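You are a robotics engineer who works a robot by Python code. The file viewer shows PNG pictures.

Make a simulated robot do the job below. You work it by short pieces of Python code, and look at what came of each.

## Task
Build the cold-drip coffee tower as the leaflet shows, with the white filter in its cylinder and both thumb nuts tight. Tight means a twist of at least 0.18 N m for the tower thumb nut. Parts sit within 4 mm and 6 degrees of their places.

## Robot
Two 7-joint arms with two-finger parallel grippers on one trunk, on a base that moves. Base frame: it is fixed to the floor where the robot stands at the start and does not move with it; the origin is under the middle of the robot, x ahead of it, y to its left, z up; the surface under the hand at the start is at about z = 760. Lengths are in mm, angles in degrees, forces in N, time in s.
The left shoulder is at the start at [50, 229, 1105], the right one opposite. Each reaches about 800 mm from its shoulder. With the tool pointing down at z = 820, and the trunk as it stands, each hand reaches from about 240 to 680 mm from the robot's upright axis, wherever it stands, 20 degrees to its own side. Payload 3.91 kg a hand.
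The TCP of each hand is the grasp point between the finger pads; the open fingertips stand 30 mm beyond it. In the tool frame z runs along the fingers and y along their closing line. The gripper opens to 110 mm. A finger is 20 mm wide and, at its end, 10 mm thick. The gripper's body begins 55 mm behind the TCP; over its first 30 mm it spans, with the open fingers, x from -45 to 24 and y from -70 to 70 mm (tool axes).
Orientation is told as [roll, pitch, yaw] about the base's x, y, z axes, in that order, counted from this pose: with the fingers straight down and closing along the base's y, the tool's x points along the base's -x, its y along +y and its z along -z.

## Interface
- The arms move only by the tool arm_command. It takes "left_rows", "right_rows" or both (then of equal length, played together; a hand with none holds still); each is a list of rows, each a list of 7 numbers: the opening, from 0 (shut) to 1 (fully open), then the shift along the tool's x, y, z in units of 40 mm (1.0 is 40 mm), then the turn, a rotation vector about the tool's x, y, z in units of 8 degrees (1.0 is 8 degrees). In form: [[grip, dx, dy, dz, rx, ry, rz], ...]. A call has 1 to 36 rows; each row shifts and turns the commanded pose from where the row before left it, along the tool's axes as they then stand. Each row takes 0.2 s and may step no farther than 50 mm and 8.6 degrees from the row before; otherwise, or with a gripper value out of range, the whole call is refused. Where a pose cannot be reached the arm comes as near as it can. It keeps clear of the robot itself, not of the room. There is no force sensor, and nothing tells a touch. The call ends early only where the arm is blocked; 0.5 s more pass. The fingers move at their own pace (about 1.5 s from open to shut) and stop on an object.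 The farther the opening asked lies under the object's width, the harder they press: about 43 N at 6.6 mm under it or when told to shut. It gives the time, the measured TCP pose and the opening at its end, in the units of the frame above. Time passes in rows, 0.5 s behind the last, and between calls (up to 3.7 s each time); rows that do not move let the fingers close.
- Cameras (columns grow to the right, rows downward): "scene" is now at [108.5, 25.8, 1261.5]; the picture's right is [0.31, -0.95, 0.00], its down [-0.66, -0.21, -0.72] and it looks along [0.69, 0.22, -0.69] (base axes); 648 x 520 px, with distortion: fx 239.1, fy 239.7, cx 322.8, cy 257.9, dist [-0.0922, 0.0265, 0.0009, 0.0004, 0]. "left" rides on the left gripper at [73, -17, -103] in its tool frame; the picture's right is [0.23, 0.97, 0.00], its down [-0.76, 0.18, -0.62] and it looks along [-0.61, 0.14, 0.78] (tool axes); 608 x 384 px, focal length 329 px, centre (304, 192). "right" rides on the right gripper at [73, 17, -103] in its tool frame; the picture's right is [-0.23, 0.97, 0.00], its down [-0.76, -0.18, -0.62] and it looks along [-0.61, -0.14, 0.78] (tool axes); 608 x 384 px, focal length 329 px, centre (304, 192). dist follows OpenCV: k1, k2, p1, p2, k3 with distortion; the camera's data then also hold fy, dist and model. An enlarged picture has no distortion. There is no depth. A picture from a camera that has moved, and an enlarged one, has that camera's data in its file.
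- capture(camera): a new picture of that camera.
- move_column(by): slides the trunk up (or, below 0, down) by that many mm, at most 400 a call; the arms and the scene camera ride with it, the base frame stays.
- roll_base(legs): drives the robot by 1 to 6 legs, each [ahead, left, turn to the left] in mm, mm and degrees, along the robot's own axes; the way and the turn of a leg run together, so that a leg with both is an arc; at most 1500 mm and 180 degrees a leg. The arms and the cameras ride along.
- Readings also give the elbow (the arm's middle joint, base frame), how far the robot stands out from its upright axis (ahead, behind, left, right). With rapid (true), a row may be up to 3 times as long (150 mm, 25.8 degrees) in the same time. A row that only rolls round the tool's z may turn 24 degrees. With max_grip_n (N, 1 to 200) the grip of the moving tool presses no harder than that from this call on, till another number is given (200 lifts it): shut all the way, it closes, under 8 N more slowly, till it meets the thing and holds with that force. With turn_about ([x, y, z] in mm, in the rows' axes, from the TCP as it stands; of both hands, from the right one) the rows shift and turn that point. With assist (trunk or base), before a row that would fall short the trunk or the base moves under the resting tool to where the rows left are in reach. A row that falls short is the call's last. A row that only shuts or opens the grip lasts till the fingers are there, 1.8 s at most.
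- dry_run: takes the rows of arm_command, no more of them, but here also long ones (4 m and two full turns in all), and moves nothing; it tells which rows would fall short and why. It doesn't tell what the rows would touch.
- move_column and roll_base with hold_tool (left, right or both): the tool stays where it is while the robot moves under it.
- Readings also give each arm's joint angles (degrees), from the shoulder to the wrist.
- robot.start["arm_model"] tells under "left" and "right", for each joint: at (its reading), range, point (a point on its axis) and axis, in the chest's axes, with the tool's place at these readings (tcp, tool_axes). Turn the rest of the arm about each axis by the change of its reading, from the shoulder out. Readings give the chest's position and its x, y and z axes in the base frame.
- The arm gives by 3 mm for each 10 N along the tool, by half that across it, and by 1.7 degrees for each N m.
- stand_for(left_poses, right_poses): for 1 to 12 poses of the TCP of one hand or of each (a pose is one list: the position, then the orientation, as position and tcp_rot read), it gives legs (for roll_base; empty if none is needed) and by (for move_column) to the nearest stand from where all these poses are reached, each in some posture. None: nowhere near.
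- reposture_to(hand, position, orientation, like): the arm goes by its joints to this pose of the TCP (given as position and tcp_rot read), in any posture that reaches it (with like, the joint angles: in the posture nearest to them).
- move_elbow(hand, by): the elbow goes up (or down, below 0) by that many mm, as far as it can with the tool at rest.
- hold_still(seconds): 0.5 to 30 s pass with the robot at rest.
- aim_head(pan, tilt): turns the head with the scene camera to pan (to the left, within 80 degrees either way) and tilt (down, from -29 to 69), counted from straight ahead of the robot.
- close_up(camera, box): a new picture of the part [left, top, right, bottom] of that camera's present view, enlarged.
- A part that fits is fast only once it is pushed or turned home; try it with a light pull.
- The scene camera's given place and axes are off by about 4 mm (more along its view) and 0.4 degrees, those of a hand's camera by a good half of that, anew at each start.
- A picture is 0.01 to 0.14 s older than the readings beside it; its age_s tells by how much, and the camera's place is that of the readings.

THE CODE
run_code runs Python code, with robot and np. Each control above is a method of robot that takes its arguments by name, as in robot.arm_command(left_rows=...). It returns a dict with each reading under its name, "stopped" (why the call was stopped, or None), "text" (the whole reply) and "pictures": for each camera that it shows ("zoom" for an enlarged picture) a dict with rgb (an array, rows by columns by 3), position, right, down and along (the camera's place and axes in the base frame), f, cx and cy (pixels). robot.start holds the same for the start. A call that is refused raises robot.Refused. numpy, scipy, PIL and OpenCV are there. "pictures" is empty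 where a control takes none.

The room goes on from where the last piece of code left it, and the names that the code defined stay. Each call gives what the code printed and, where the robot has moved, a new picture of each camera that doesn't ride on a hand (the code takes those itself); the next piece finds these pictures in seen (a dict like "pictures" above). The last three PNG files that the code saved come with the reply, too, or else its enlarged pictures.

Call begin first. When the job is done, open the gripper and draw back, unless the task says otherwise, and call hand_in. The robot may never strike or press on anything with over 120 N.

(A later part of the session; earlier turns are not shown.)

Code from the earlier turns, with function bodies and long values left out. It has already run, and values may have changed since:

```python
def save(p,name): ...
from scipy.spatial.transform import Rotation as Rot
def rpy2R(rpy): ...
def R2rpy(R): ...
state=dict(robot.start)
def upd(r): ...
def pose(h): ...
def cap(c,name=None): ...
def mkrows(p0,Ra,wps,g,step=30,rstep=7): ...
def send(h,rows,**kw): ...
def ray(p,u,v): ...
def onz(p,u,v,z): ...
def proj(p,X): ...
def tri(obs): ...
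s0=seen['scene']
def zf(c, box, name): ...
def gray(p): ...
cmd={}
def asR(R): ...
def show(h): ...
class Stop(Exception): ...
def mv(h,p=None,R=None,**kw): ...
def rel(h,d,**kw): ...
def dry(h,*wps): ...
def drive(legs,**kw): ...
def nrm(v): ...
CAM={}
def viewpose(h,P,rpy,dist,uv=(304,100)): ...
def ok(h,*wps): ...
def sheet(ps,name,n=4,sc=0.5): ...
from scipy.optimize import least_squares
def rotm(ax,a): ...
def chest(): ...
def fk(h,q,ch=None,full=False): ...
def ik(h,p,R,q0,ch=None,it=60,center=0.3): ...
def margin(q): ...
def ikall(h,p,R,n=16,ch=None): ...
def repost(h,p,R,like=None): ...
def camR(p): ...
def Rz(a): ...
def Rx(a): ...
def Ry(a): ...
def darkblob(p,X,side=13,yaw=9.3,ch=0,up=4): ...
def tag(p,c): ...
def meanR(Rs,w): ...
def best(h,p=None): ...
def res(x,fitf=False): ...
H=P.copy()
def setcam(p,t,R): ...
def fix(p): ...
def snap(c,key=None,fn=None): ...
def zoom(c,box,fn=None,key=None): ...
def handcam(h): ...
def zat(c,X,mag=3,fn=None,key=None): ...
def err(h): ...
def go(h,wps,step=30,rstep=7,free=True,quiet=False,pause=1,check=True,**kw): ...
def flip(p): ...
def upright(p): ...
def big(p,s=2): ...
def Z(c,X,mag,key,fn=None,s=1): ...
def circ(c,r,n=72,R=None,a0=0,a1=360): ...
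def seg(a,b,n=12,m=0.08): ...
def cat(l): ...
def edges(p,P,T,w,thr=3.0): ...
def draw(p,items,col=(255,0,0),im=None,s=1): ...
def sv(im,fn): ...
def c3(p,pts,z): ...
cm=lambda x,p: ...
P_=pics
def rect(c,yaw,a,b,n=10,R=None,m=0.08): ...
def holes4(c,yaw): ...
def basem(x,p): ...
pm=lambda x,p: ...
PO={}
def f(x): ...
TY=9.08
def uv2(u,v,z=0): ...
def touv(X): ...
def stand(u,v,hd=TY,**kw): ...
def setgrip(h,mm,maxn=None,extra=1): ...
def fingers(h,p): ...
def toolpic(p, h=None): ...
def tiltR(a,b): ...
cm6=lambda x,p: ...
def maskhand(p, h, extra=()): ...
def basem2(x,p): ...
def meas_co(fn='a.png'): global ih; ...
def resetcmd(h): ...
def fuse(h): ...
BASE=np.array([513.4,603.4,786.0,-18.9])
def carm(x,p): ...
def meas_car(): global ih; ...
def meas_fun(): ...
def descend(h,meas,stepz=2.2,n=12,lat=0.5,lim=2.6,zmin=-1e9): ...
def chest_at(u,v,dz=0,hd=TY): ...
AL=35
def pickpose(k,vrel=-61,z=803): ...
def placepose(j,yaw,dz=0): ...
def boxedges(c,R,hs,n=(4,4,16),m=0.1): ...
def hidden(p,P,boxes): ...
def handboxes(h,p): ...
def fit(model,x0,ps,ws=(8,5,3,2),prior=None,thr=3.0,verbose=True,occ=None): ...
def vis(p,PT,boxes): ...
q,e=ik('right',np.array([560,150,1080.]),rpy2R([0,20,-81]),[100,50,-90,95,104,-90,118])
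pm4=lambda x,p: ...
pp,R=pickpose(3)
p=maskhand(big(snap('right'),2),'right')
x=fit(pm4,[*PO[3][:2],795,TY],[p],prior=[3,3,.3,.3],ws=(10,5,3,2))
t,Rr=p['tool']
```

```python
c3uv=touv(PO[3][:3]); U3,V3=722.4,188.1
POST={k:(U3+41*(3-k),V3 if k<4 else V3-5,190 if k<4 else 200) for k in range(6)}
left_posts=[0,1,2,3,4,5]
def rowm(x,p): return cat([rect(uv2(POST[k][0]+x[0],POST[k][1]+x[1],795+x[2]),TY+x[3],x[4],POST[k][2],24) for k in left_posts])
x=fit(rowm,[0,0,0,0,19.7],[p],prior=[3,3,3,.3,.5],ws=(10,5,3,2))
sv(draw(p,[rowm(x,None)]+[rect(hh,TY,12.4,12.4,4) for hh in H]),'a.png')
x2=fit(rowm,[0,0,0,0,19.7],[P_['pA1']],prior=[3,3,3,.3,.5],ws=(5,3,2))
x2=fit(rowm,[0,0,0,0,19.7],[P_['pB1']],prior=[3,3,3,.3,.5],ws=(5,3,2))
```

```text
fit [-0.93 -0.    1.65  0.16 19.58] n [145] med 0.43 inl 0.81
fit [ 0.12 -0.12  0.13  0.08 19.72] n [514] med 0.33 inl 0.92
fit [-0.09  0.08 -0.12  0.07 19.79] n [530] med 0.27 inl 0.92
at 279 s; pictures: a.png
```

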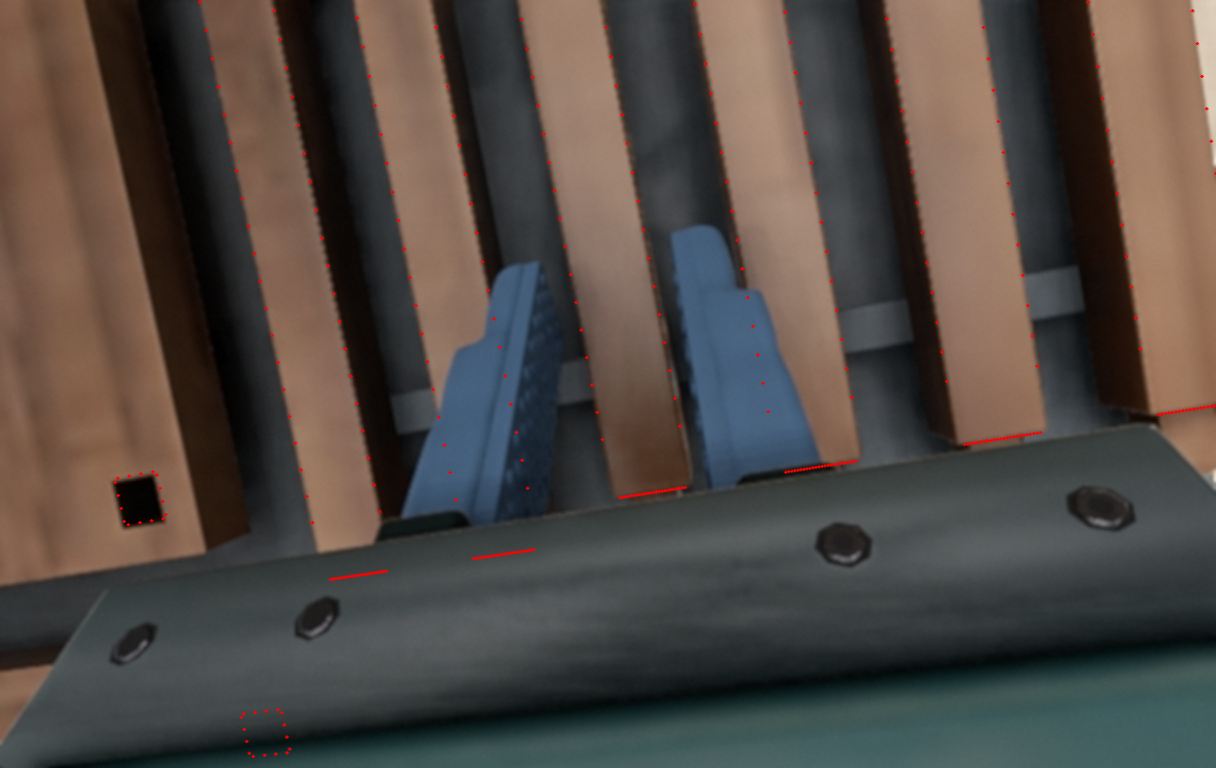

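```python
def rowoff(k):
    p=maskhand(big(snap('right'),2),'right')
    x=fit(rowm,[0,0,0.5,0,19.7],[p],prior=[3,3,0.5 if len(left_posts)>2 else .02,.2,.5],ws=(10,5,3,2))
    t,Rr=p['tool']; c=np.array([POST[k][0]+x[0],POST[k][1]+x[1],795+x[2]]); d=touv(t)-c; print('tcp - post top centre (u,v,z)',d)
    sv(draw(p,[rowm(x,None)]),'a.png'); return d
d=rowoff(3)
rel('right',uv2(-d[0],0,-14),step=8,pause=1)
d=rowoff(3)
rel('right',uv2(-d[0],0,803.5-cmd['right'][0][2]),step=5,pause=2,free=False)
d=rowoff(3)
```

```text
fit [-0.93 -0.    1.66  0.16 19.59] n [145] med 0.42 inl 0.81
tcp - post top centre (u,v,z) [  2.01 -61.02  36.78]
right cmd [691.5 239.3 819.2] [ -0.1  34.9 -80.9] err [-0.3  0.2  0.5] [-0.1  0.1  0.2] gap 27.5 q [71, 54, -88, 92, 110, -58, 116] t 279.6
fit [-1.22 -0.    1.73  0.13 19.65] n [122] med 0.38 inl 0.81
tcp - post top centre (u,v,z) [ -0.64 -60.66  23.09]
right cmd [692.1 239.4 803.5] [ -0.1  34.9 -80.9] err [-0.2  0.1  0.4] [-0.1  0.1 -0. ] gap 27.5 q [70, 53, -88, 90, 110, -57, 115] t 280.9
fit [-1.4  -0.    1.4   0.03 19.68] n [91] med 0.33 inl 0.88
tcp - post top centre (u,v,z) [  0.25 -60.66   7.52]
at 281 s; pictures: scene, a.png
```

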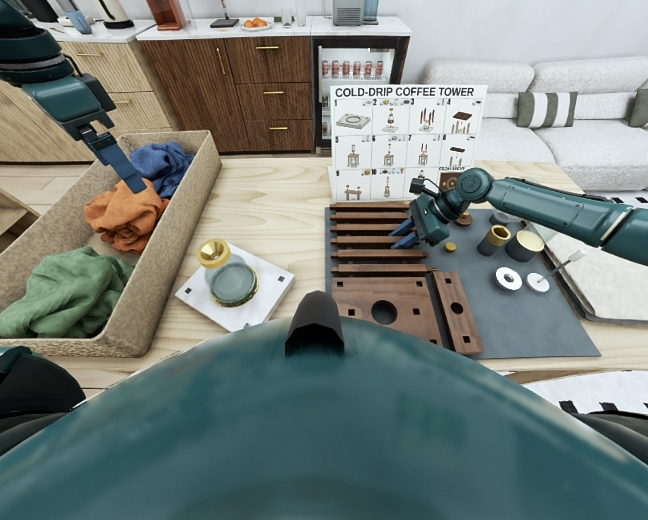

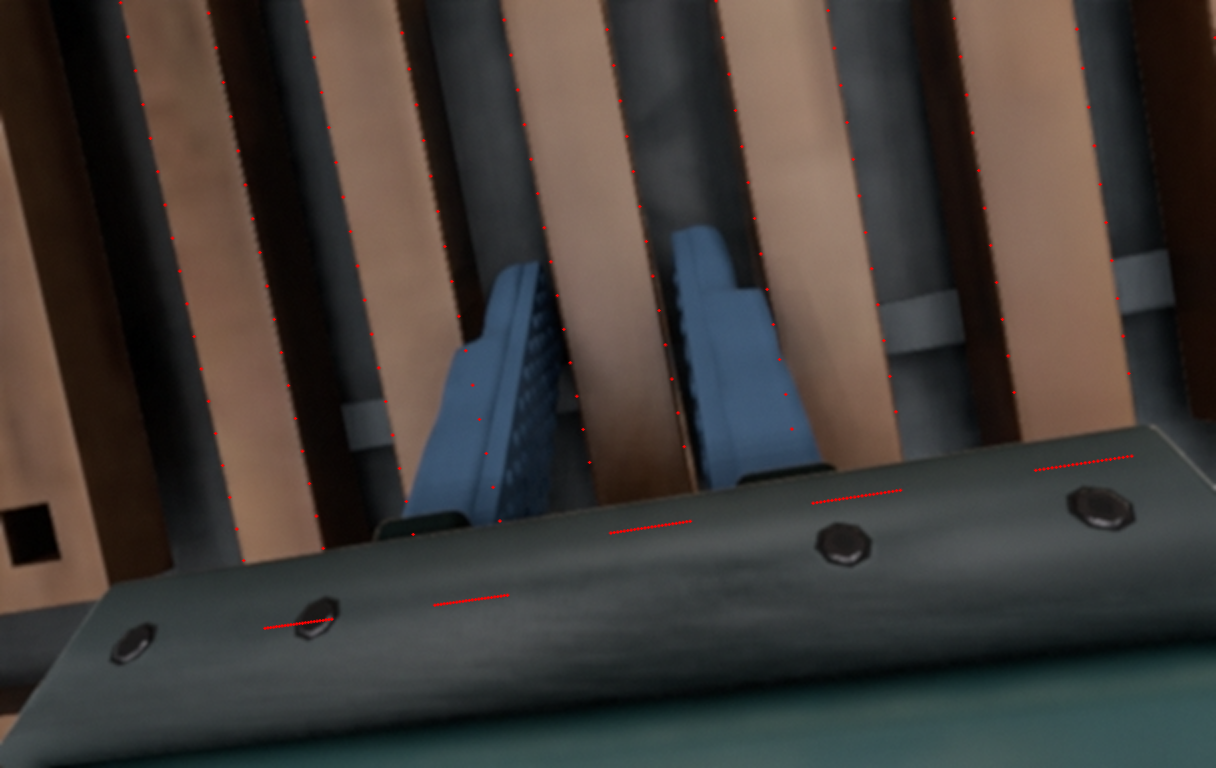

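```python
def postframe_lying(k,du=0,dz=1.2):
    c=uv2(POST[k][0]+du,POST[k][1],785+dz)
    R=np.c_[[0,0,1.],uv2(1,0),uv2(0,-1)]   # x up, y=u, z toward top end
    if np.linalg.det(R)<0: R[:,0]*=-1
    return c,R
setgrip('right',0,200)
t,R=best('right'); c,Rp=postframe_lying(3)
IH=[R.T@(c-t),R.T@Rp]; IH[0][1]=0; print(IH)
left_posts.remove(3)
rel('right',[0,0,50],step=10)
rel('right',[-20,0,150],step=25)
go('right',[([620,300,1080],[0,10,-55]),([580,350,1080],[0,-20,10]),([560,430,1080],[0,AL-90,BASE[3]+90])],rstep=6)
print(state['right_elbow'])
```

```text
right cmd [692.1 239.4 803.5] [ -0.1  34.9 -80.9] err [-0.9  0.6  0.4] [ 0.  -0.3  0. ] gap 18.9 q [70, 53, -88, 91, 110, -56, 115] t 282.1
[array([39.18,  0.  , 48.91]), array([[-0.57, -0.  , -0.82],
       [-0.  ,  1.  , -0.  ],
       [ 0.82,  0.  , -0.57]])]
right cmd [692.1 239.4 853.5] [ -0.1  34.9 -80.9] err [-0.6 -0.2  0.5] [0.2 0.1 0. ] gap 18.9 q [74, 55, -86, 94, 111, -61, 119] t 283.5
right cmd [ 671.9  239.4 1003.6] [ -0.2  35.  -80.9] err [1.7 0.2 0.4] [ 0.1 -0.1 -0. ] gap 18.9 q [89, 59, -80, 102, 117, -75, 132] t 285.4
right cmd [ 560.  430. 1080.] [ -0.  -55.   71.1] err [-0.4  0.9  0.1] [ 0.2 -0.3  0. ] gap 18.9 q [93, 40, -74, 132, 72, -55, 38] t 291.8
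[552.5, -7.9, 1122.4]
at 292 s; pictures: scene
```

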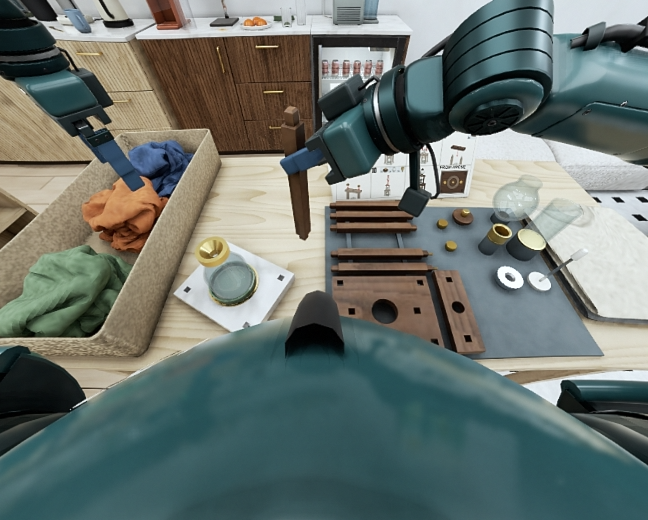

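```python
sn=snap('scene')
print(tri([(s0,209,153),(sn,209,130)]), tri([(s0,99,258),(sn,108,343)]))
HB=holes4(BASE[:3],BASE[3])
def toolfor(c,Rp,IH): 
    R=Rp@IH[1].T; return c-R@IH[0],R
def postR(yaw): return Rz(yaw)     # post x along yaw (away from the hand), z up
t,R=toolfor(HB[0]+[0,0,95],postR(BASE[3]+90),IH); print(t,R2rpy(R))
for rpy in ([0,-15,-60],[0,-15,-75],[0,-20,-90]):
    p,R=viewpose('left',HB[0]+[0,0,30],rpy,380); q,e=ik('left',p,R,state['left_joint angles']); print(p,q.round(),e,fk('left',q,full=True)[2][3])
```

```text
(array([942.91, 819.93, 900.34]), [0.75, 0.75]) (array([341.08, 762.98, 832.97]), [3.7, 3.7])
[593.46 646.08 941.12] [ -0.24 -55.09  71.51]
[ 515.56  769.84 1039.36] [101.  81. -80. 110. 109. -97. -36.] 4.0086023313566115e-13 [ 221.21  897.68 1120.99]
[ 546.12  787.86 1039.36] [104.  75. -86.  99. 110. -99. -56.] 3.724979068604192e-13 [ 253.09  893.59 1130.96]
[ 580.3   816.31 1026.78] [ 102.   68.  -88.   82.  113. -101.  -81.] 8.626779638212768e-13 [ 288.34  885.59 1133.68]
at 292 s; pictures: none, as the robot has not moved
```

```python
p,R=viewpose('left',HB[0]+[0,0,40],[0,-20,-55],420); print(p)
mv('left',p,R)
def postboxes(c,R,L): return [(c,R,(10,10,L/2)),(c-R[:,2]*(L/2+7),R,(6,6,7)),(c+R[:,2]*(L/2+7),R,(6,6,7))]
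def postedges(c,R,L):
    return cat([boxedges(c,R,(9.9,9.9,L/2),(4,4,30),0.04),boxedges(c-R[:,2]*(L/2+6.75),R,(5.95,5.95,6.75),(0,0,5)),boxedges(c+R[:,2]*(L/2+6.75),R,(5.95,5.95,6.75),(0,0,3))])
def rv(a): return Rot.from_rotvec(np.radians(a)).as_matrix()
placed=[]   # boxes of the parts already standing
def baseboxes(): return [(BASE[:3]+[0,0,62],Rz(BASE[3]),(42,42,66))]+placed
def basem3(): return cat([rect(BASE[:3],BASE[3],169.8,209.8,30)]+[rect(hh,BASE[3],12.4,12.4,4,m=0.2) for hh in holes4(BASE[:3],BASE[3])])
def align(p,PT,boxes,verbose=True,ws=(8,5,3,2),sig=(1.2,0.12)):
    t0,R0_=p['position'].copy(),camR(p); P,T=PT; keep=~hidden(p,P,boxes); P=P[keep]; T=T[keep]; x=np.zeros(6)
    piv=P.mean(0)
    def ap(x): setcam(p,t0+x[:3],rv(x[3:])@R0_)
    for w in ws:
        ap(x); e,n,g=edges(p,P,T,w)
        def f(x): ap(x); return np.r_[((proj(p,P)-e)*n).sum(1)[g]*0.5,x[:3]/sig[0]*.5,x[3:]/sig[1]*.5]
        x=least_squares(f,x,loss='cauchy',f_scale=max(0.4,w/8)).x
    r=f(x)[:-6]*2
    if verbose: print('align',p['cam'],x.round(2),'n',g.sum(),'med',np.median(np.abs(r)).round(2),'inl',(np.abs(r)<1).mean().round(2))
    return p
t,R=toolfor(HB[0]+[0,0,95+16+12],postR(BASE[3]+90),IH)
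go('right',[(t+[0,0,110],R)],step=20); go('right',[(t,R)],step=15,pause=2)
def meas_post(tgt,L=190,ref=None,fn=True,mags=(2.6,3.0),aim=50,verbose=True,cams=('left','scene')):
    global IH
    t,R=best('right'); c0=t+R@IH[0]; R0p=R@IH[1]
    ps=[Z(c,tgt+[0,0,aim],m,'tmp'+c,None,1.5) for c,m in zip(cams,mags)]
    hb=lambda p: handboxes('right',p)+handboxes('left',p)
    for p in ps: align(p,(ref or basem3)(),baseboxes()+postboxes(c0,R0p,L)+hb(p),verbose)
    tip0=c0-R0p[:,2]*L/2
    def PR(x): Rp=rv(x[3:])@R0p; return tip0+x[:3]+Rp[:,2]*L/2,Rp
    x=fit(lambda x,p:postedges(*PR(x),L),np.zeros(6),ps,ws=(8,5,3,2),prior=[2,2,2,1,1,1],occ=lambda x,p:postboxes(*PR(x),L)+hb(p)+baseboxes(),verbose=verbose)
    c,Rp=PR(x); IH=[R.T@(c-t),R.T@Rp]
    d=tip0+x[:3]-tgt; ang=np.degrees(Rot.from_matrix(Rp@postR(BASE[3]+90).T).as_rotvec())
    print('  shoulder-target',d,'ang',ang)
    if fn:
        for p,f in zip(ps,('a.png','b.png')):
            B=postboxes(c,Rp,L)+hb(p)
            sv(draw(p,[vis(p,postedges(c,Rp,L),B)],(0,255,0),draw(p,[vis(p,(ref or basem3)(),B+baseboxes())])),f)
    return d,ang
d,ang=meas_post(HB[0])
```

```text
[ 477.33  797.52 1066.26]
left cmd [ 477.3  797.5 1066.3] [  0. -20. -55.] err [-0.6  1.1 -0. ] [ 0.1 -0.3  0.1] gap 109.8 q [130, 90, -102, 111, 113, -100, -37] t 293.5
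right cmd [ 593.5  646.1 1079.1] [ -0.2 -55.1  71.5] err [ 0.3 -1.4  2.1] [ 0.1 -0.1 -0.3] gap 18.9 q [95, 0, -80, 90, 64, -53, 38] t 296.3
right cmd [593.5 646.1 969.1] [ -0.2 -55.1  71.5] err [ 1.   0.8 -1.3] [ 0.1 -0.1 -0.3] gap 18.9 q [84, 0, -89, 92, 49, -45, 44] t 298.4
align left [ 0.15  0.13 -0.17  0.02 -0.    0.02] n 37 med 0.12 inl 1.0
align scene [-0.09  0.02  0.25 -0.02 -0.05  0.04] n 116 med 0.12 inl 0.99
fit [ 0.54  0.52  0.    0.02 -0.02 -0.02] n [1, 0] med 0.01 inl 1.0
  shoulder-target [ 1.83  1.42 26.77] ang [ 0.08 -0.1  -0.35]
at 298 s; pictures: scene, a.png, b.png
```

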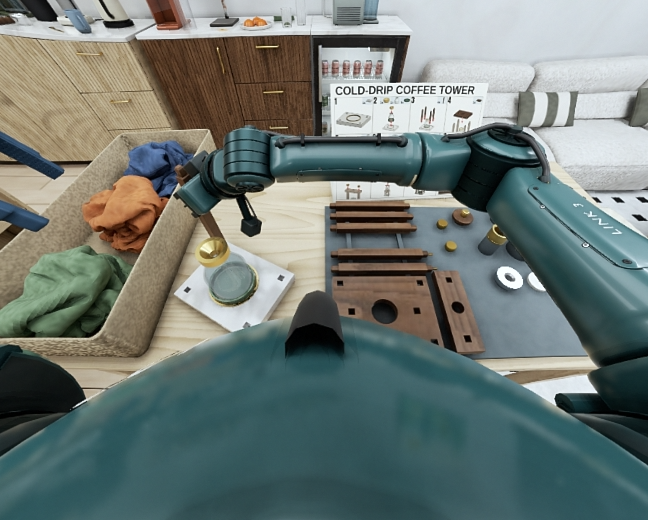

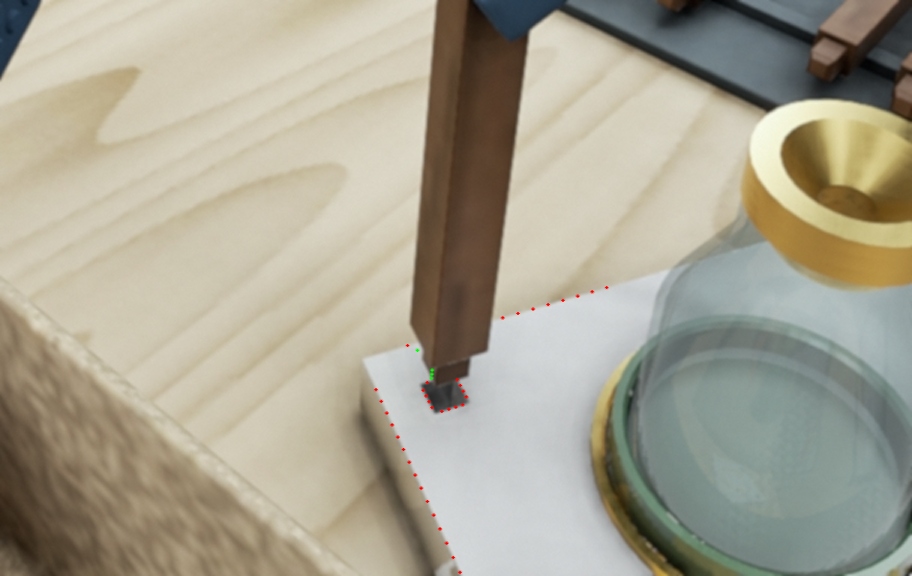

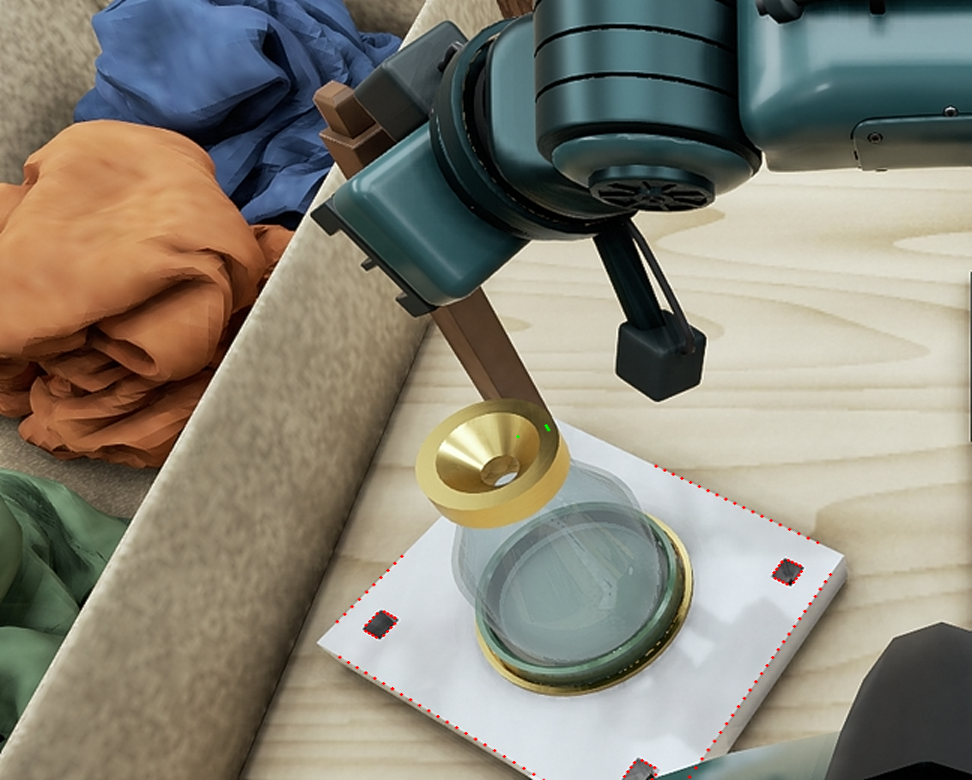

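```python
def postboxes(c,R,L): return [(c,R,(9.8,9.8,L/2-0.1)),(c-R[:,2]*(L/2+7),R,(5.85,5.85,7)),(c+R[:,2]*(L/2+7),R,(5.85,5.85,7))]
def baseboxes(): return [(BASE[:3]+[0,0,35],Rz(BASE[3]+a),(45,19,35)) for a in(0,45,90,135)]+[(BASE[:3]+[0,0,90],Rz(BASE[3]+a),(32,13,39)) for a in(0,45,90,135)]+placed
hb=lambda p: handboxes('right',p)+handboxes('left',p)
def fit_post(ps,tgt,L=190,ref=None,prior=(2,2,2,1,1,1),update=True,verbose=True,fn=('a.png','b.png','c.png'),own=None):
    global IH
    t,R=best('right'); c0=t+R@IH[0]; R0p=R@IH[1]
    for p in ps: align(p,(ref or basem3)(),baseboxes()+postboxes(c0,R0p,L)+hb(p),verbose)
    tip0=c0-R0p[:,2]*L/2
    def PR(x): Rp=rv(x[3:])@R0p; return tip0+x[:3]+Rp[:,2]*L/2,Rp
    x=fit(lambda x,p:postedges(*PR(x),L),np.zeros(6),ps,ws=(10,6,3,2),prior=prior,occ=lambda x,p:postboxes(*PR(x),L)+hb(p)+baseboxes(),verbose=verbose)
    c,Rp=PR(x)
    if update: IH=[R.T@(c-t),R.T@Rp]
    d=tip0+x[:3]-tgt; ang=np.degrees(Rot.from_matrix(Rp@postR(PYAW).T).as_rotvec())
    print('  shoulder-target',d,'ang',ang)
    for p,f in zip(ps,fn):
        B=postboxes(c,Rp,L)+hb(p)
        sv(draw(p,[vis(p,postedges(c,Rp,L),B+baseboxes())],(0,255,0),draw(p,[vis(p,(ref or basem3)(),B+baseboxes())])),f)
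    return d,ang
PYAW=BASE[3]+90
v1=Z('left',HB[0]+[0,0,50],2.4,'v1',None,1.5)
p,R=viewpose('left',HB[0]+[0,0,40],[0,-10,-130],420); print(p)
go('left',[([560,860,1080],[0,-15,-90]),(p,R)],pause=2)
v2=Z('left',HB[0]+[0,0,50],2.4,'v2',None,1.5)
d,ang=fit_post([v1,v2],HB[0])
```

```text
[ 669.27  781.38 1093.92]
left cmd [ 669.3  781.4 1093.9] [   0.  -10. -130.] err [-0.7 -0.5 -0.6] [-0.1  0.  -0.1] gap 109.8 q [115, 40, -104, 54, 113, -109, -124] t 301.4
align left [ 0.11  0.02 -0.16  0.03  0.01  0.04] n 42 med 0.1 inl 0.98
align left [-1.6  -0.07 -2.01 -0.01  0.05  0.07] n 109 med 0.15 inl 0.97
fit [-2.11 -0.83  0.01 -0.03  0.06 -2.59] n [56, 51] med 0.15 inl 0.93
  shoulder-target [-0.18  0.94 27.54] ang [ 0.08 -0.08 -2.92]
at 301 s; pictures: scene, a.png, b.png
```

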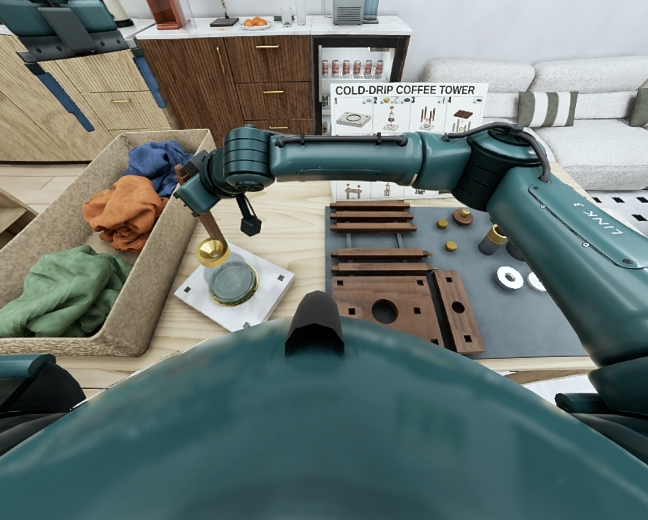

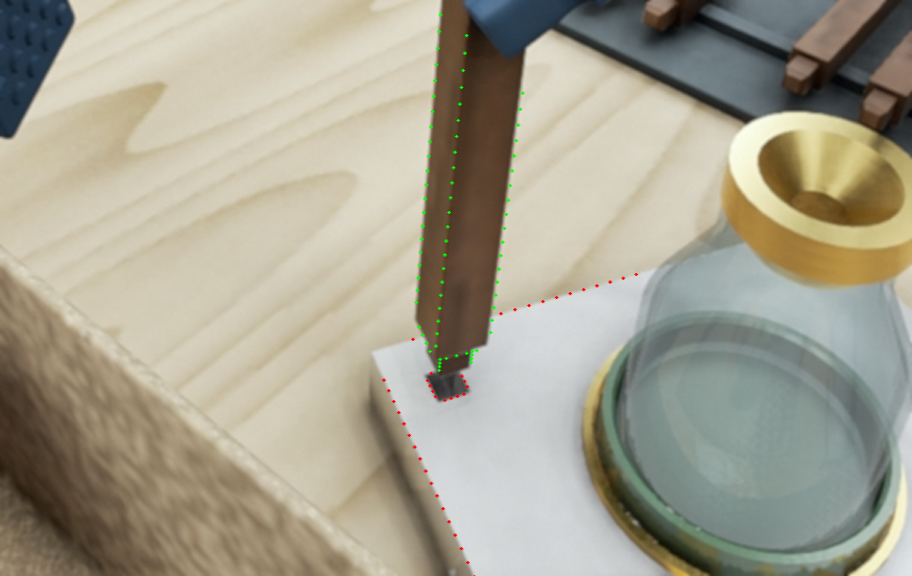

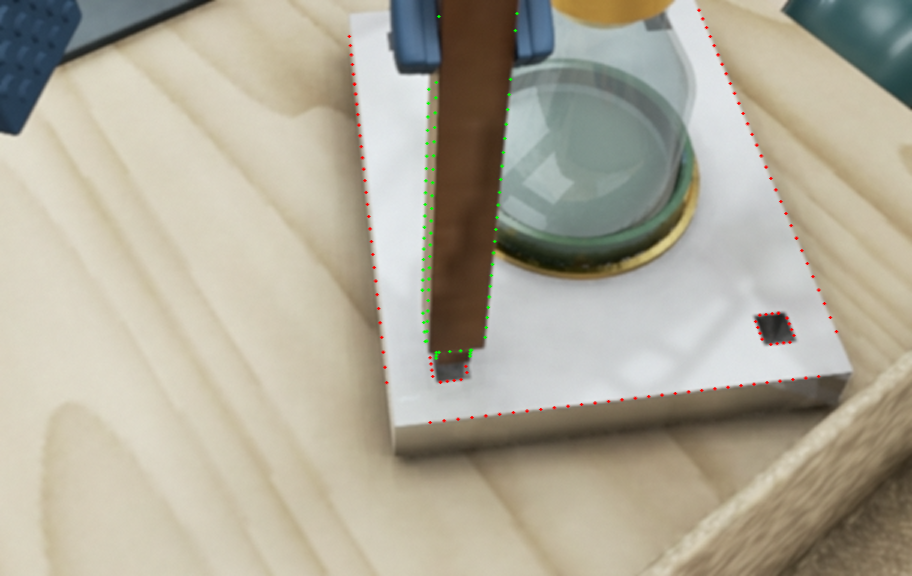

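```python
def irls(fd,fp,x,c,n=4):
    for i in range(n):
        r=fd(x); w=1/np.sqrt(1+(r/c)**2)
        x=least_squares(lambda x:np.r_[fd(x)*w,fp(x)],x,method='lm' if len(r)>len(x) else 'trf',max_nfev=60).x
    return x
def fit(model,x0,ps,ws=(8,5,3,2),prior=None,thr=3.0,verbose=True,occ=None):
    x=np.array(x0,float); x00=x.copy()
    pr=np.array(prior if prior is not None else [50]*len(x),float)
    for w in ws:
        E=[]
        for p in ps:
            P,T=model(x,p); e,n,g=edges(p,P,T,w,thr)
            if occ: g&=~hidden(p,P,occ(x,p))
            E.append((e,n,g))
        def fd(x): return np.concatenate([((proj(p,model(x,p)[0])-e)*n).sum(1)[g] for p,(e,n,g) in zip(ps,E)])
        x=irls(fd,lambda x:1.0*(x-x00)/pr,x,max(0.5,w/5),3)
    r=fd(x)
    if verbose: print('fit',x.round(2),'n',[int(g.sum()) for e,n,g in E],'med',np.median(np.abs(r)).round(2),'inl',(np.abs(r)<1).mean().round(2))
    return x
def align(p,PT,boxes,verbose=True,ws=(10,5,3,2),sig=(1.0,0.1)):
    t0,R0_=p['position'].copy(),camR(p); P,T=PT; keep=~hidden(p,P,boxes); P=P[keep]; T=T[keep]; x=np.zeros(6)
    def ap(x): setcam(p,t0+x[:3],rv(x[3:])@R0_)
    for w in ws:
        ap(x); e,n,g=edges(p,P,T,w)
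        def fd(x): ap(x); return ((proj(p,P)-e)*n).sum(1)[g]
        x=irls(fd,lambda x:np.r_[x[:3]/sig[0],x[3:]/sig[1]],x,max(0.5,w/5),3)
    r=fd(x)
    if verbose: print('align',p['cam'],x.round(2),'n',g.sum(),'med',np.median(np.abs(r)).round(2),'inl',(np.abs(r)<1).mean().round(2))
    return p
def postedges(c,R,L,w=9.9):
    return cat([boxedges(c,R,(w,w,L/2),(5,5,30),0.04),boxedges(c-R[:,2]*(L/2+6.75),R,(w-3.95,w-3.95,6.75),(0,0,5)),boxedges(c+R[:,2]*(L/2+6.75),R,(w-3.95,w-3.95,6.75),(0,0,3))])
def postboxes(c,R,L,w=9.9): return [(c,R,(w-.05,w-.05,L/2-0.1)),(c-R[:,2]*(L/2+7),R,(w-4,w-4,7)),(c+R[:,2]*(L/2+7),R,(w-4,w-4,7))]
def fit_post(ps,tgt,L=190,ref=None,prior=(2,2,2,.7,.7,.05),update=True,verbose=True,fn=('a.png','b.png','c.png'),extra=()):
    global IH
    t,R=best('right'); c0=t+R@IH[0]; R0p=R@IH[1]
    for p in ps: align(p,(ref or basem3)(),baseboxes()+postboxes(c0,R0p,L,12)+hb(p),verbose)
    tip0=c0-R0p[:,2]*L/2
    def PR(x): Rp=rv(x[3:6])@R0p; return tip0+x[:3]+Rp[:,2]*L/2,Rp
    floor=[(tgt-[0,0,10],Rz(BASE[3]),(30,30,10))]
    x=fit(lambda x,p:postedges(*PR(x),L,x[6]),np.r_[np.zeros(6),9.9],ps,ws=(10,6,3,2),prior=list(prior)+[.05],occ=lambda x,p:postboxes(*PR(x),L,x[6])+hb(p)+baseboxes()+floor,verbose=verbose)
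    c,Rp=PR(x)
    if update: IH=[R.T@(c-t),R.T@Rp]
    d=tip0+x[:3]-tgt; ang=np.degrees(Rot.from_matrix(Rp@postR(PYAW).T).as_rotvec())
    print('  shoulder-target',d,'ang',ang,'dx',x[:3].round(1))
    for p,f in zip(ps,fn):
        B=postboxes(c,Rp,L,x[6])+hb(p)+baseboxes()
        sv(draw(p,[vis(p,postedges(c,Rp,L,x[6]),B+floor)],(0,255,0),draw(p,[vis(p,(ref or basem3)(),B)])),f)
    return d,ang
IH0=[np.array([39.18,0,48.91]),np.array([[-np.sin(np.radians(AL)),0,-np.cos(np.radians(AL))],[0,1,0],[np.cos(np.radians(AL)),0,-np.sin(np.radians(AL))]])]
IH=[IH0[0].copy(),IH0[1].copy()]
fix2=lambda p: (fix(p), (setcam(p,p['position'],camR(p)@np.diag([-1,-1,1.])) if p['cam']!='scene' and p['down'][2]>0 else None))
for p in(v1,v2): fix2(p)
d,ang=fit_post([v1,v2],HB[0]); print(IH)
```

```text
align left [ 0.08  0.13 -0.12  0.02  0.01  0.03] n 39 med 0.1 inl 1.0
align left [-1.37 -0.37 -1.54  0.03  0.04  0.04] n 109 med 0.16 inl 0.97
fit [-1.56  0.22 -0.34 -0.04  0.31 -0.01  9.77] n [53, 78] med 0.34 inl 0.81
  shoulder-target [ 0.09  1.55 27.19] ang [ 0.1   0.04 -0.1 ] dx [-1.6  0.2 -0.3]
[array([39.5 ,  1.08, 49.04]), array([[-0.57, -0.  , -0.82],
       [-0.  ,  1.  , -0.  ],
       [ 0.82, -0.  , -0.57]])]
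at 301 s; pictures: a.png, b.png
```

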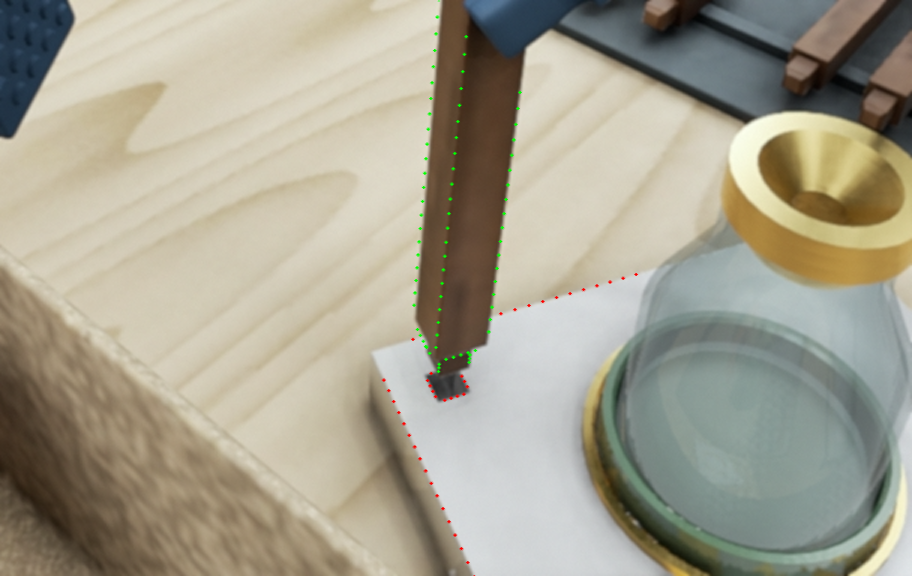

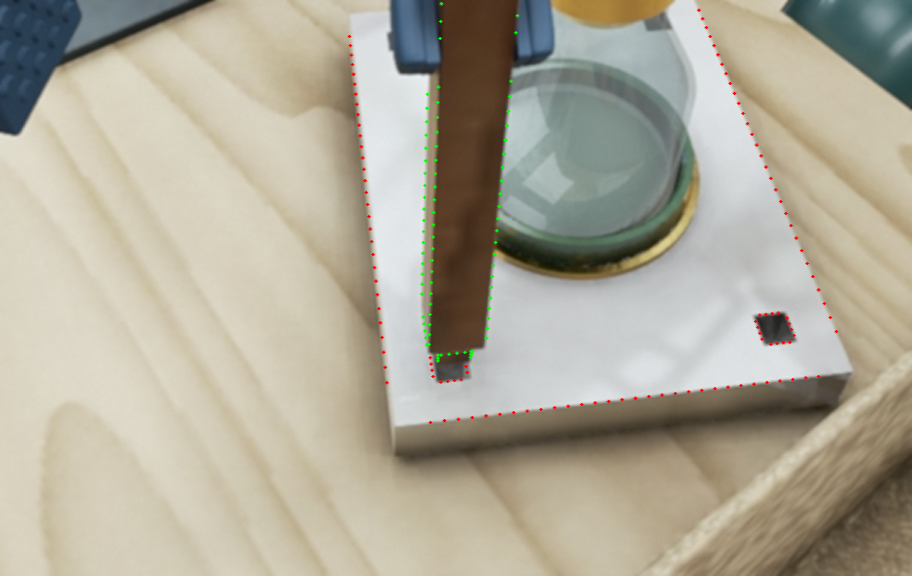

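```python
rel('right',[-d[0],-d[1]*0.8,18.5-d[2]],step=4,pause=2)
v2=Z('left',HB[0]+[0,0,25],4.5,'v2',None,1.5)
p,R=viewpose('left',HB[0]+[0,0,40],[0,-20,-45],400)
go('left',[([560,860,1080],[0,-15,-90]),(p,R)],pause=2)
v1=Z('left',HB[0]+[0,0,25],4.5,'v1',None,1.5)
d,ang=fit_post([v1,v2],HB[0],prior=(2,2,2,.3,.3,2),update=False)
p=big(snap('right'),2); t,R=p['tool']
sv(draw(p,[postedges(t+R@IH0[0],R@IH0[1],190)]),'c.png')
```

```text
right cmd [593.8 645.2 959.9] [ -0.3 -55.1  71.5] err [-0.2  0.4  1.3] [ 0.1 -0.1 -0.2] gap 18.9 q [83, 1, -90, 92, 48, -45, 44] t 302.5
left cmd [ 466.5  766.1 1051.5] [  0. -20. -45.] err [-1.4  0.8 -0.6] [-0.1 -0.1  0.2] gap 109.8 q [127, 93, -100, 121, 111, -96, -21] t 305.6
align left [ 0.81  0.41  0.32  0.01 -0.06  0.05] n 24 med 0.07 inl 1.0
align left [-1.15  0.56  0.14  0.03  0.08 -0.01] n 40 med 0.11 inl 1.0
fit [ 0.71 -0.02  1.9  -0.11 -0.1  -0.77  9.75] n [53, 58] med 0.35 inl 0.85
  shoulder-target [-0.48  0.3  20.49] ang [ 0.01 -0.   -0.84] dx [ 0.7 -0.   1.9]
at 306 s; pictures: scene, a.png, b.png, c.png
```

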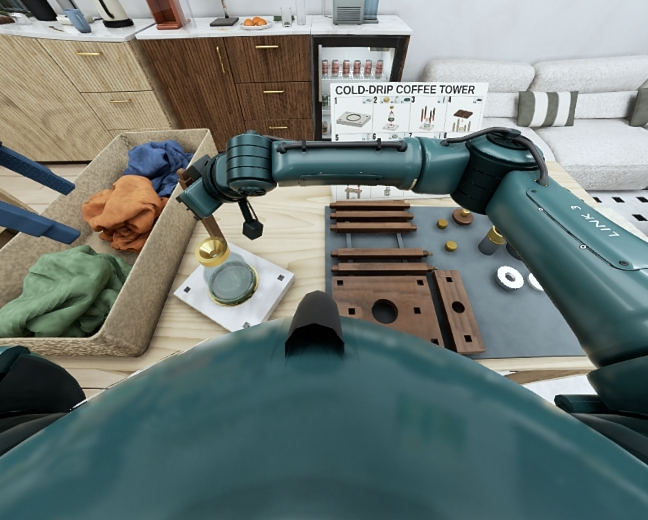

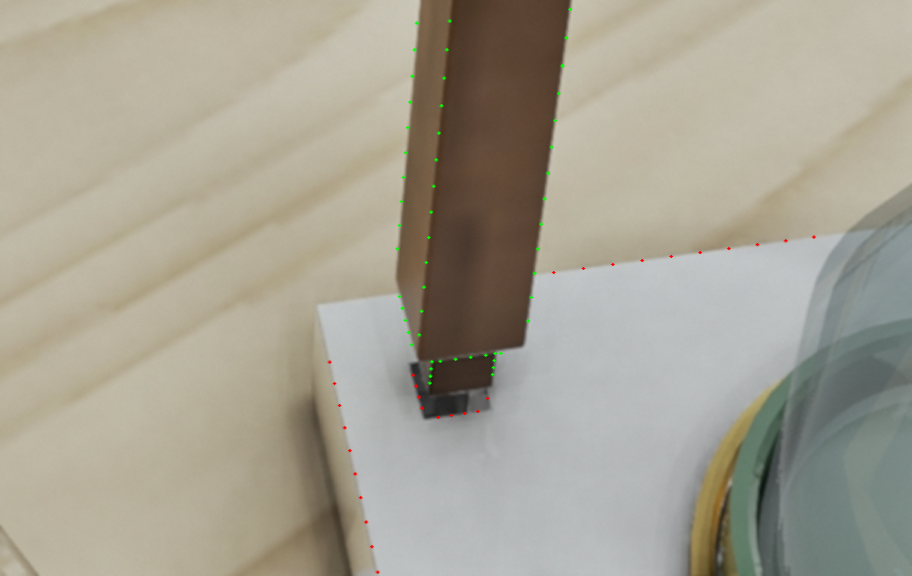

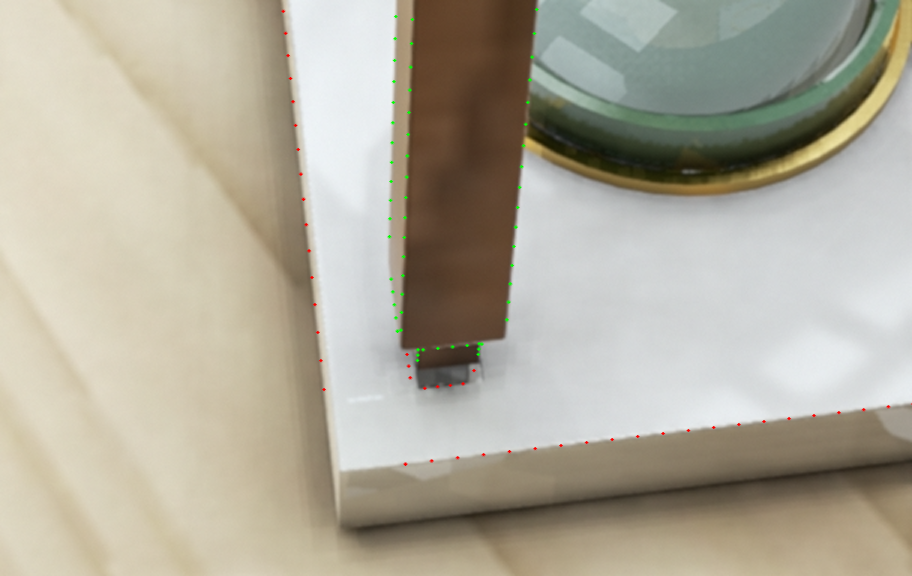

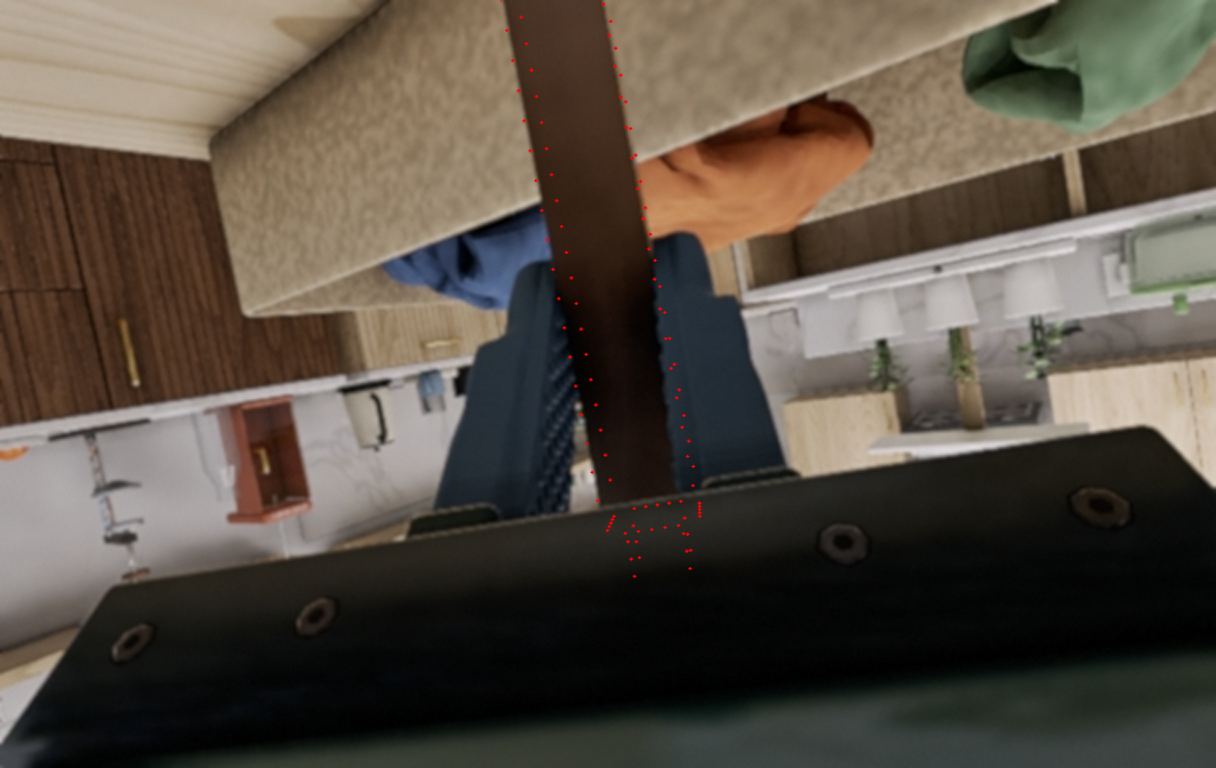

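```python
def pushdown(h,dist,stepz=3,lim=3.0,e0=None):
    e0=err(h)[0][2] if e0 is None else e0; done=0
    while done<dist-1e-6:
        s=min(stepz,dist-done); rel(h,[0,0,-s],step=2,free=False,quiet=True); done+=s
        e,er=err(h); print('down %.1f'%done,'err',e.round(1),er.round(1))
        if e[2]-e0>lim: break
    return done
rel('right',[-d[0],-d[1],0],free=False)
pushdown('right',24,3,3.0,0.5)
v1=Z('left',HB[0]+[0,0,25],4.5,'v1',None,1.5)
d,ang=fit_post([v1],HB[0],prior=(.3,.3,2,.3,.3,.1),update=False)
```

```text
right cmd [594.2 645.  960.3] [ -0.3 -55.1  71.5] err [ 0.1 -0.2 -0.7] [ 0.1 -0.1 -0.2] gap 18.9 q [83, 1, -90, 92, 48, -45, 44] t 306.1
down 3.0 err [ 0.1  0.  -0.6] [ 0.1  0.  -0.1]
down 6.0 err [-0.7  0.5 -0.7] [ 0.3  0.2 -0.1]
down 9.0 err [-0.5  0.6 -1. ] [ 0.2  0.  -0. ]
down 12.0 err [ 0.1  0.  -0.8] [0.4 0.2 0.1]
down 15.0 err [-0.2 -0.  -1.2] [ 0.4  0.2 -0. ]
down 18.0 err [-0.3  0.6  0.2] [ 0.1  0.2 -0.1]
down 21.0 err [-0.6  0.4  1.4] [ 0.2  0.  -0.1]
down 24.0 err [-1.  -0.3  4.2] [ 0.3 -0.1  0. ]
align left [ 0.3   0.35  0.06  0.01 -0.02  0.03] n 19 med 0.12 inl 1.0
fit [ 0.73  0.86  0.1  -0.07  0.13 -0.02  9.85] n [35] med 0.77 inl 0.57
  shoulder-target [-0.56  0.56 -0.79] ang [0.24 0.21 0.12] dx [0.7 0.9 0.1]
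at 312 s; pictures: scene, a.png
```

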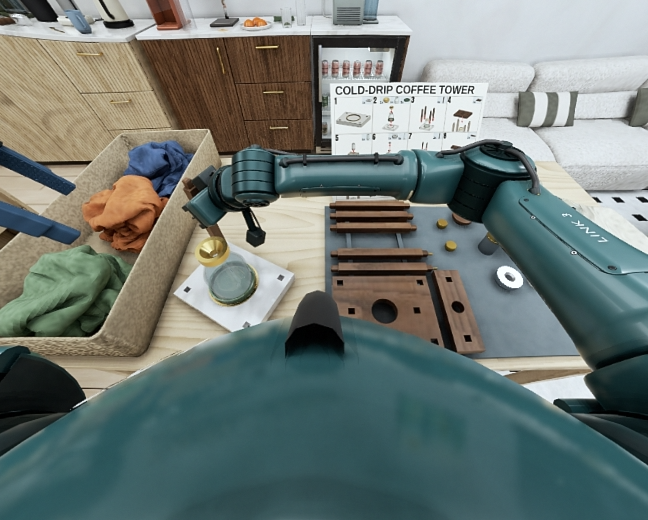

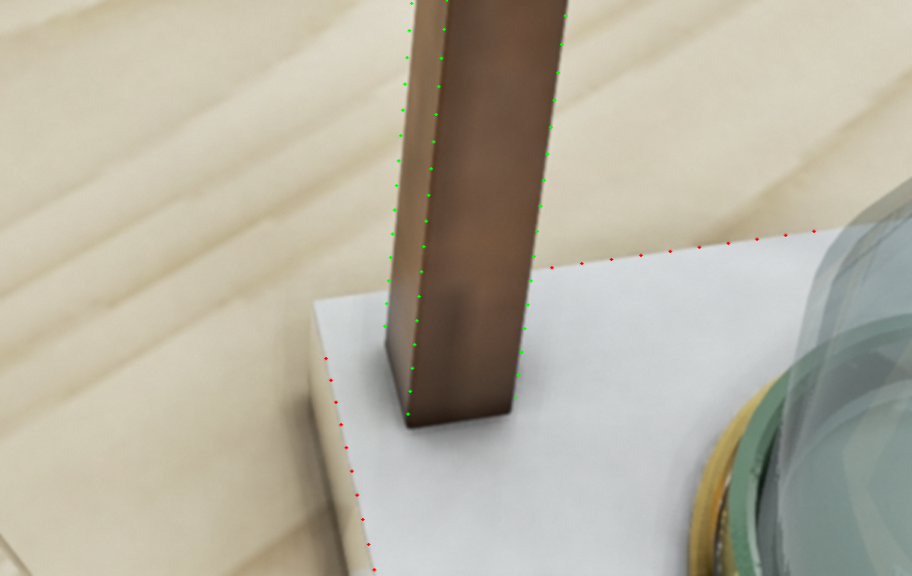

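```python
def zlog(n=''):
    z=Z('left',HB[0]+[0,0,15],6,'tmp',None,1); print(n,'cmd z %.1f'%cmd['right'][0][2],'best',best('right')[0].round(1),err('right')[1].round(1)); return z
ims=[zlog('start')]
rel('right',[0,0,-3],step=2,free=False,quiet=True); ims.append(zlog('push'))
rel('right',[0,0,7],step=3,free=False,quiet=True); ims.append(zlog('neutral'))
rel('right',[0,0,3],step=2,free=False,quiet=True); ims.append(zlog('pull3'))
sheet(ims,'a.png',2,1)
```

```text
start cmd z 936.3 best [593.2 644.7 940.5] [ 0.3 -0.1  0. ]
push cmd z 933.3 best [593.8 644.5 940.9] [ 0.4 -0.2 -0. ]
neutral cmd z 940.3 best [594.3 644.7 940.7] [0.3 0.1 0. ]
pull3 cmd z 943.3 best [594.4 645.6 942.1] [ 0.   0.2 -0.1]
at 314 s; pictures: scene, a.png
```

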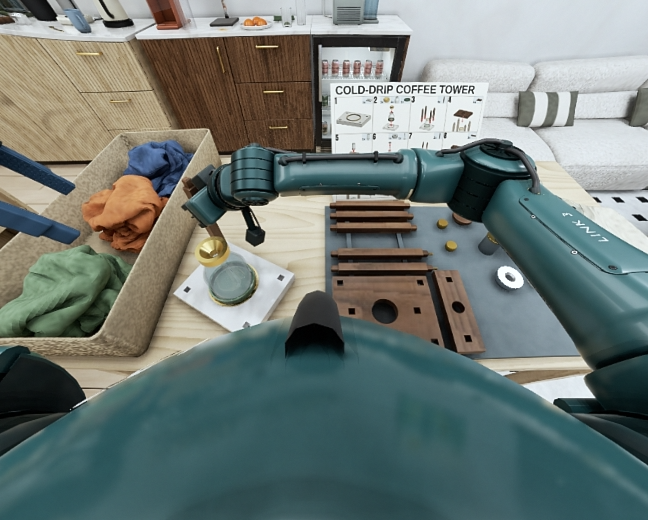

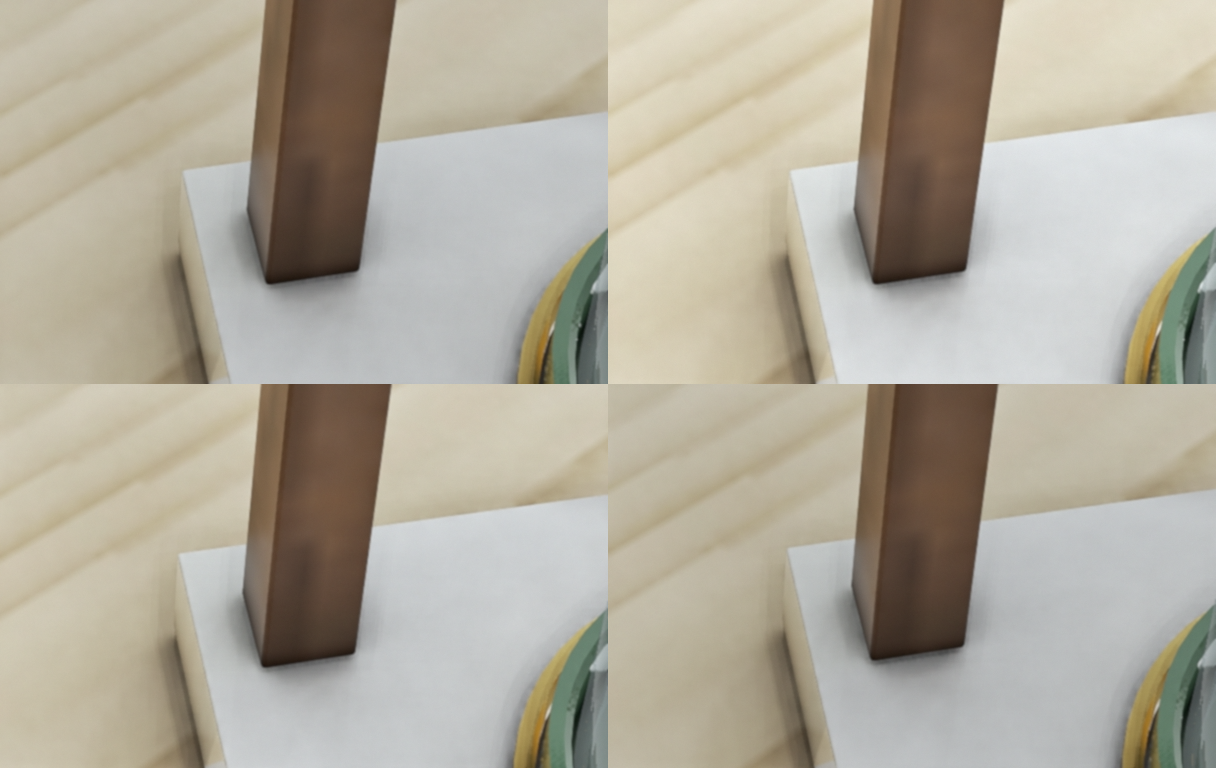

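```python
rel('right',[0,0,-7],step=2,free=False)
rel('right',[0,0,3.2],step=2,free=False)
setgrip('right',45)
def back(h,dist,**kw): return rel(h,-cmd[h][1][:,2]*dist,**kw)
back('right',70,step=12)
placed.append((HB[0]+[0,0,100],Rz(BASE[3]),(11,11,106)))
def check_post(tgt,L=190,ref=None,cams=('left','scene'),aim=100,mags=(1.6,2.6)):
    ps=[Z(c,tgt+[0,0,aim],m,'tmp'+c,None,1.5) for c,m in zip(cams,mags)]
    c0=tgt+[0,0,L/2]; R0p=postR(PYAW)
    others=[b for b in baseboxes() if np.linalg.norm(b[0][:2]-tgt[:2])>5]
    for p in ps: align(p,(ref or basem3)(),baseboxes()+hb(p),False)
    def PR(x): Rp=rv(x[3:6])@R0p; return tgt+x[:3]+Rp[:,2]*L/2,Rp
    x=fit(lambda x,p:postedges(*PR(x),L,9.8),np.zeros(6),ps,ws=(8,5,3,2),prior=[.3,.3,1,1,1,.5],occ=lambda x,p:postboxes(*PR(x),L,9.8)+hb(p)+others)
    for p,f in zip(ps,('a.png','b.png')): sv(draw(p,[vis(p,postedges(*PR(x),L,9.8),postboxes(*PR(x),L,9.8)+hb(p)+others)],(0,255,0)),f)
    return x
rel('right',[0,-60,90],step=20)
check_post(HB[0]);
```

```text
right cmd [594.2 645.  936.3] [ -0.3 -55.1  71.5] err [0.9 1.5 5.7] [ 0.2  0.  -0. ] gap 18.9 q [81, 1, -90, 92, 46, -44, 44] t 315.6
right cmd [594.2 645.  939.5] [ -0.3 -55.1  71.5] err [0.7 1.6 2. ] [ 0.1  0.1 -0. ] gap 18.9 q [81, 1, -90, 92, 46, -44, 44] t 316.3
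right cmd [594.2 645.  939.5] [ -0.3 -55.1  71.5] err [ 1.2  0.2 -1.1] [ 0.1  0.1 -0. ] gap 45.0 q [80, 1, -90, 92, 46, -44, 44] t 317.3
right cmd [575.7 590.7 979.5] [ -0.3 -55.1  71.5] err [ 0.  -0.1 -0.9] [ 0.1  0.2 -0. ] gap 45.0 q [83, 10, -87, 107, 47, -50, 47] t 318.9
right cmd [ 575.7  530.6 1069.2] [ -0.2 -55.1  71.4] err [-0.7  1.  -1.5] [0.1 0.1 0. ] gap 45.0 q [93, 21, -79, 116, 63, -55, 43] t 320.7
fit [-0.03 -0.38 -0.49 -0.02  0.18 -1.23] n [105, 85] med 0.36 inl 0.94
at 321 s; pictures: scene, a.png, b.png
```

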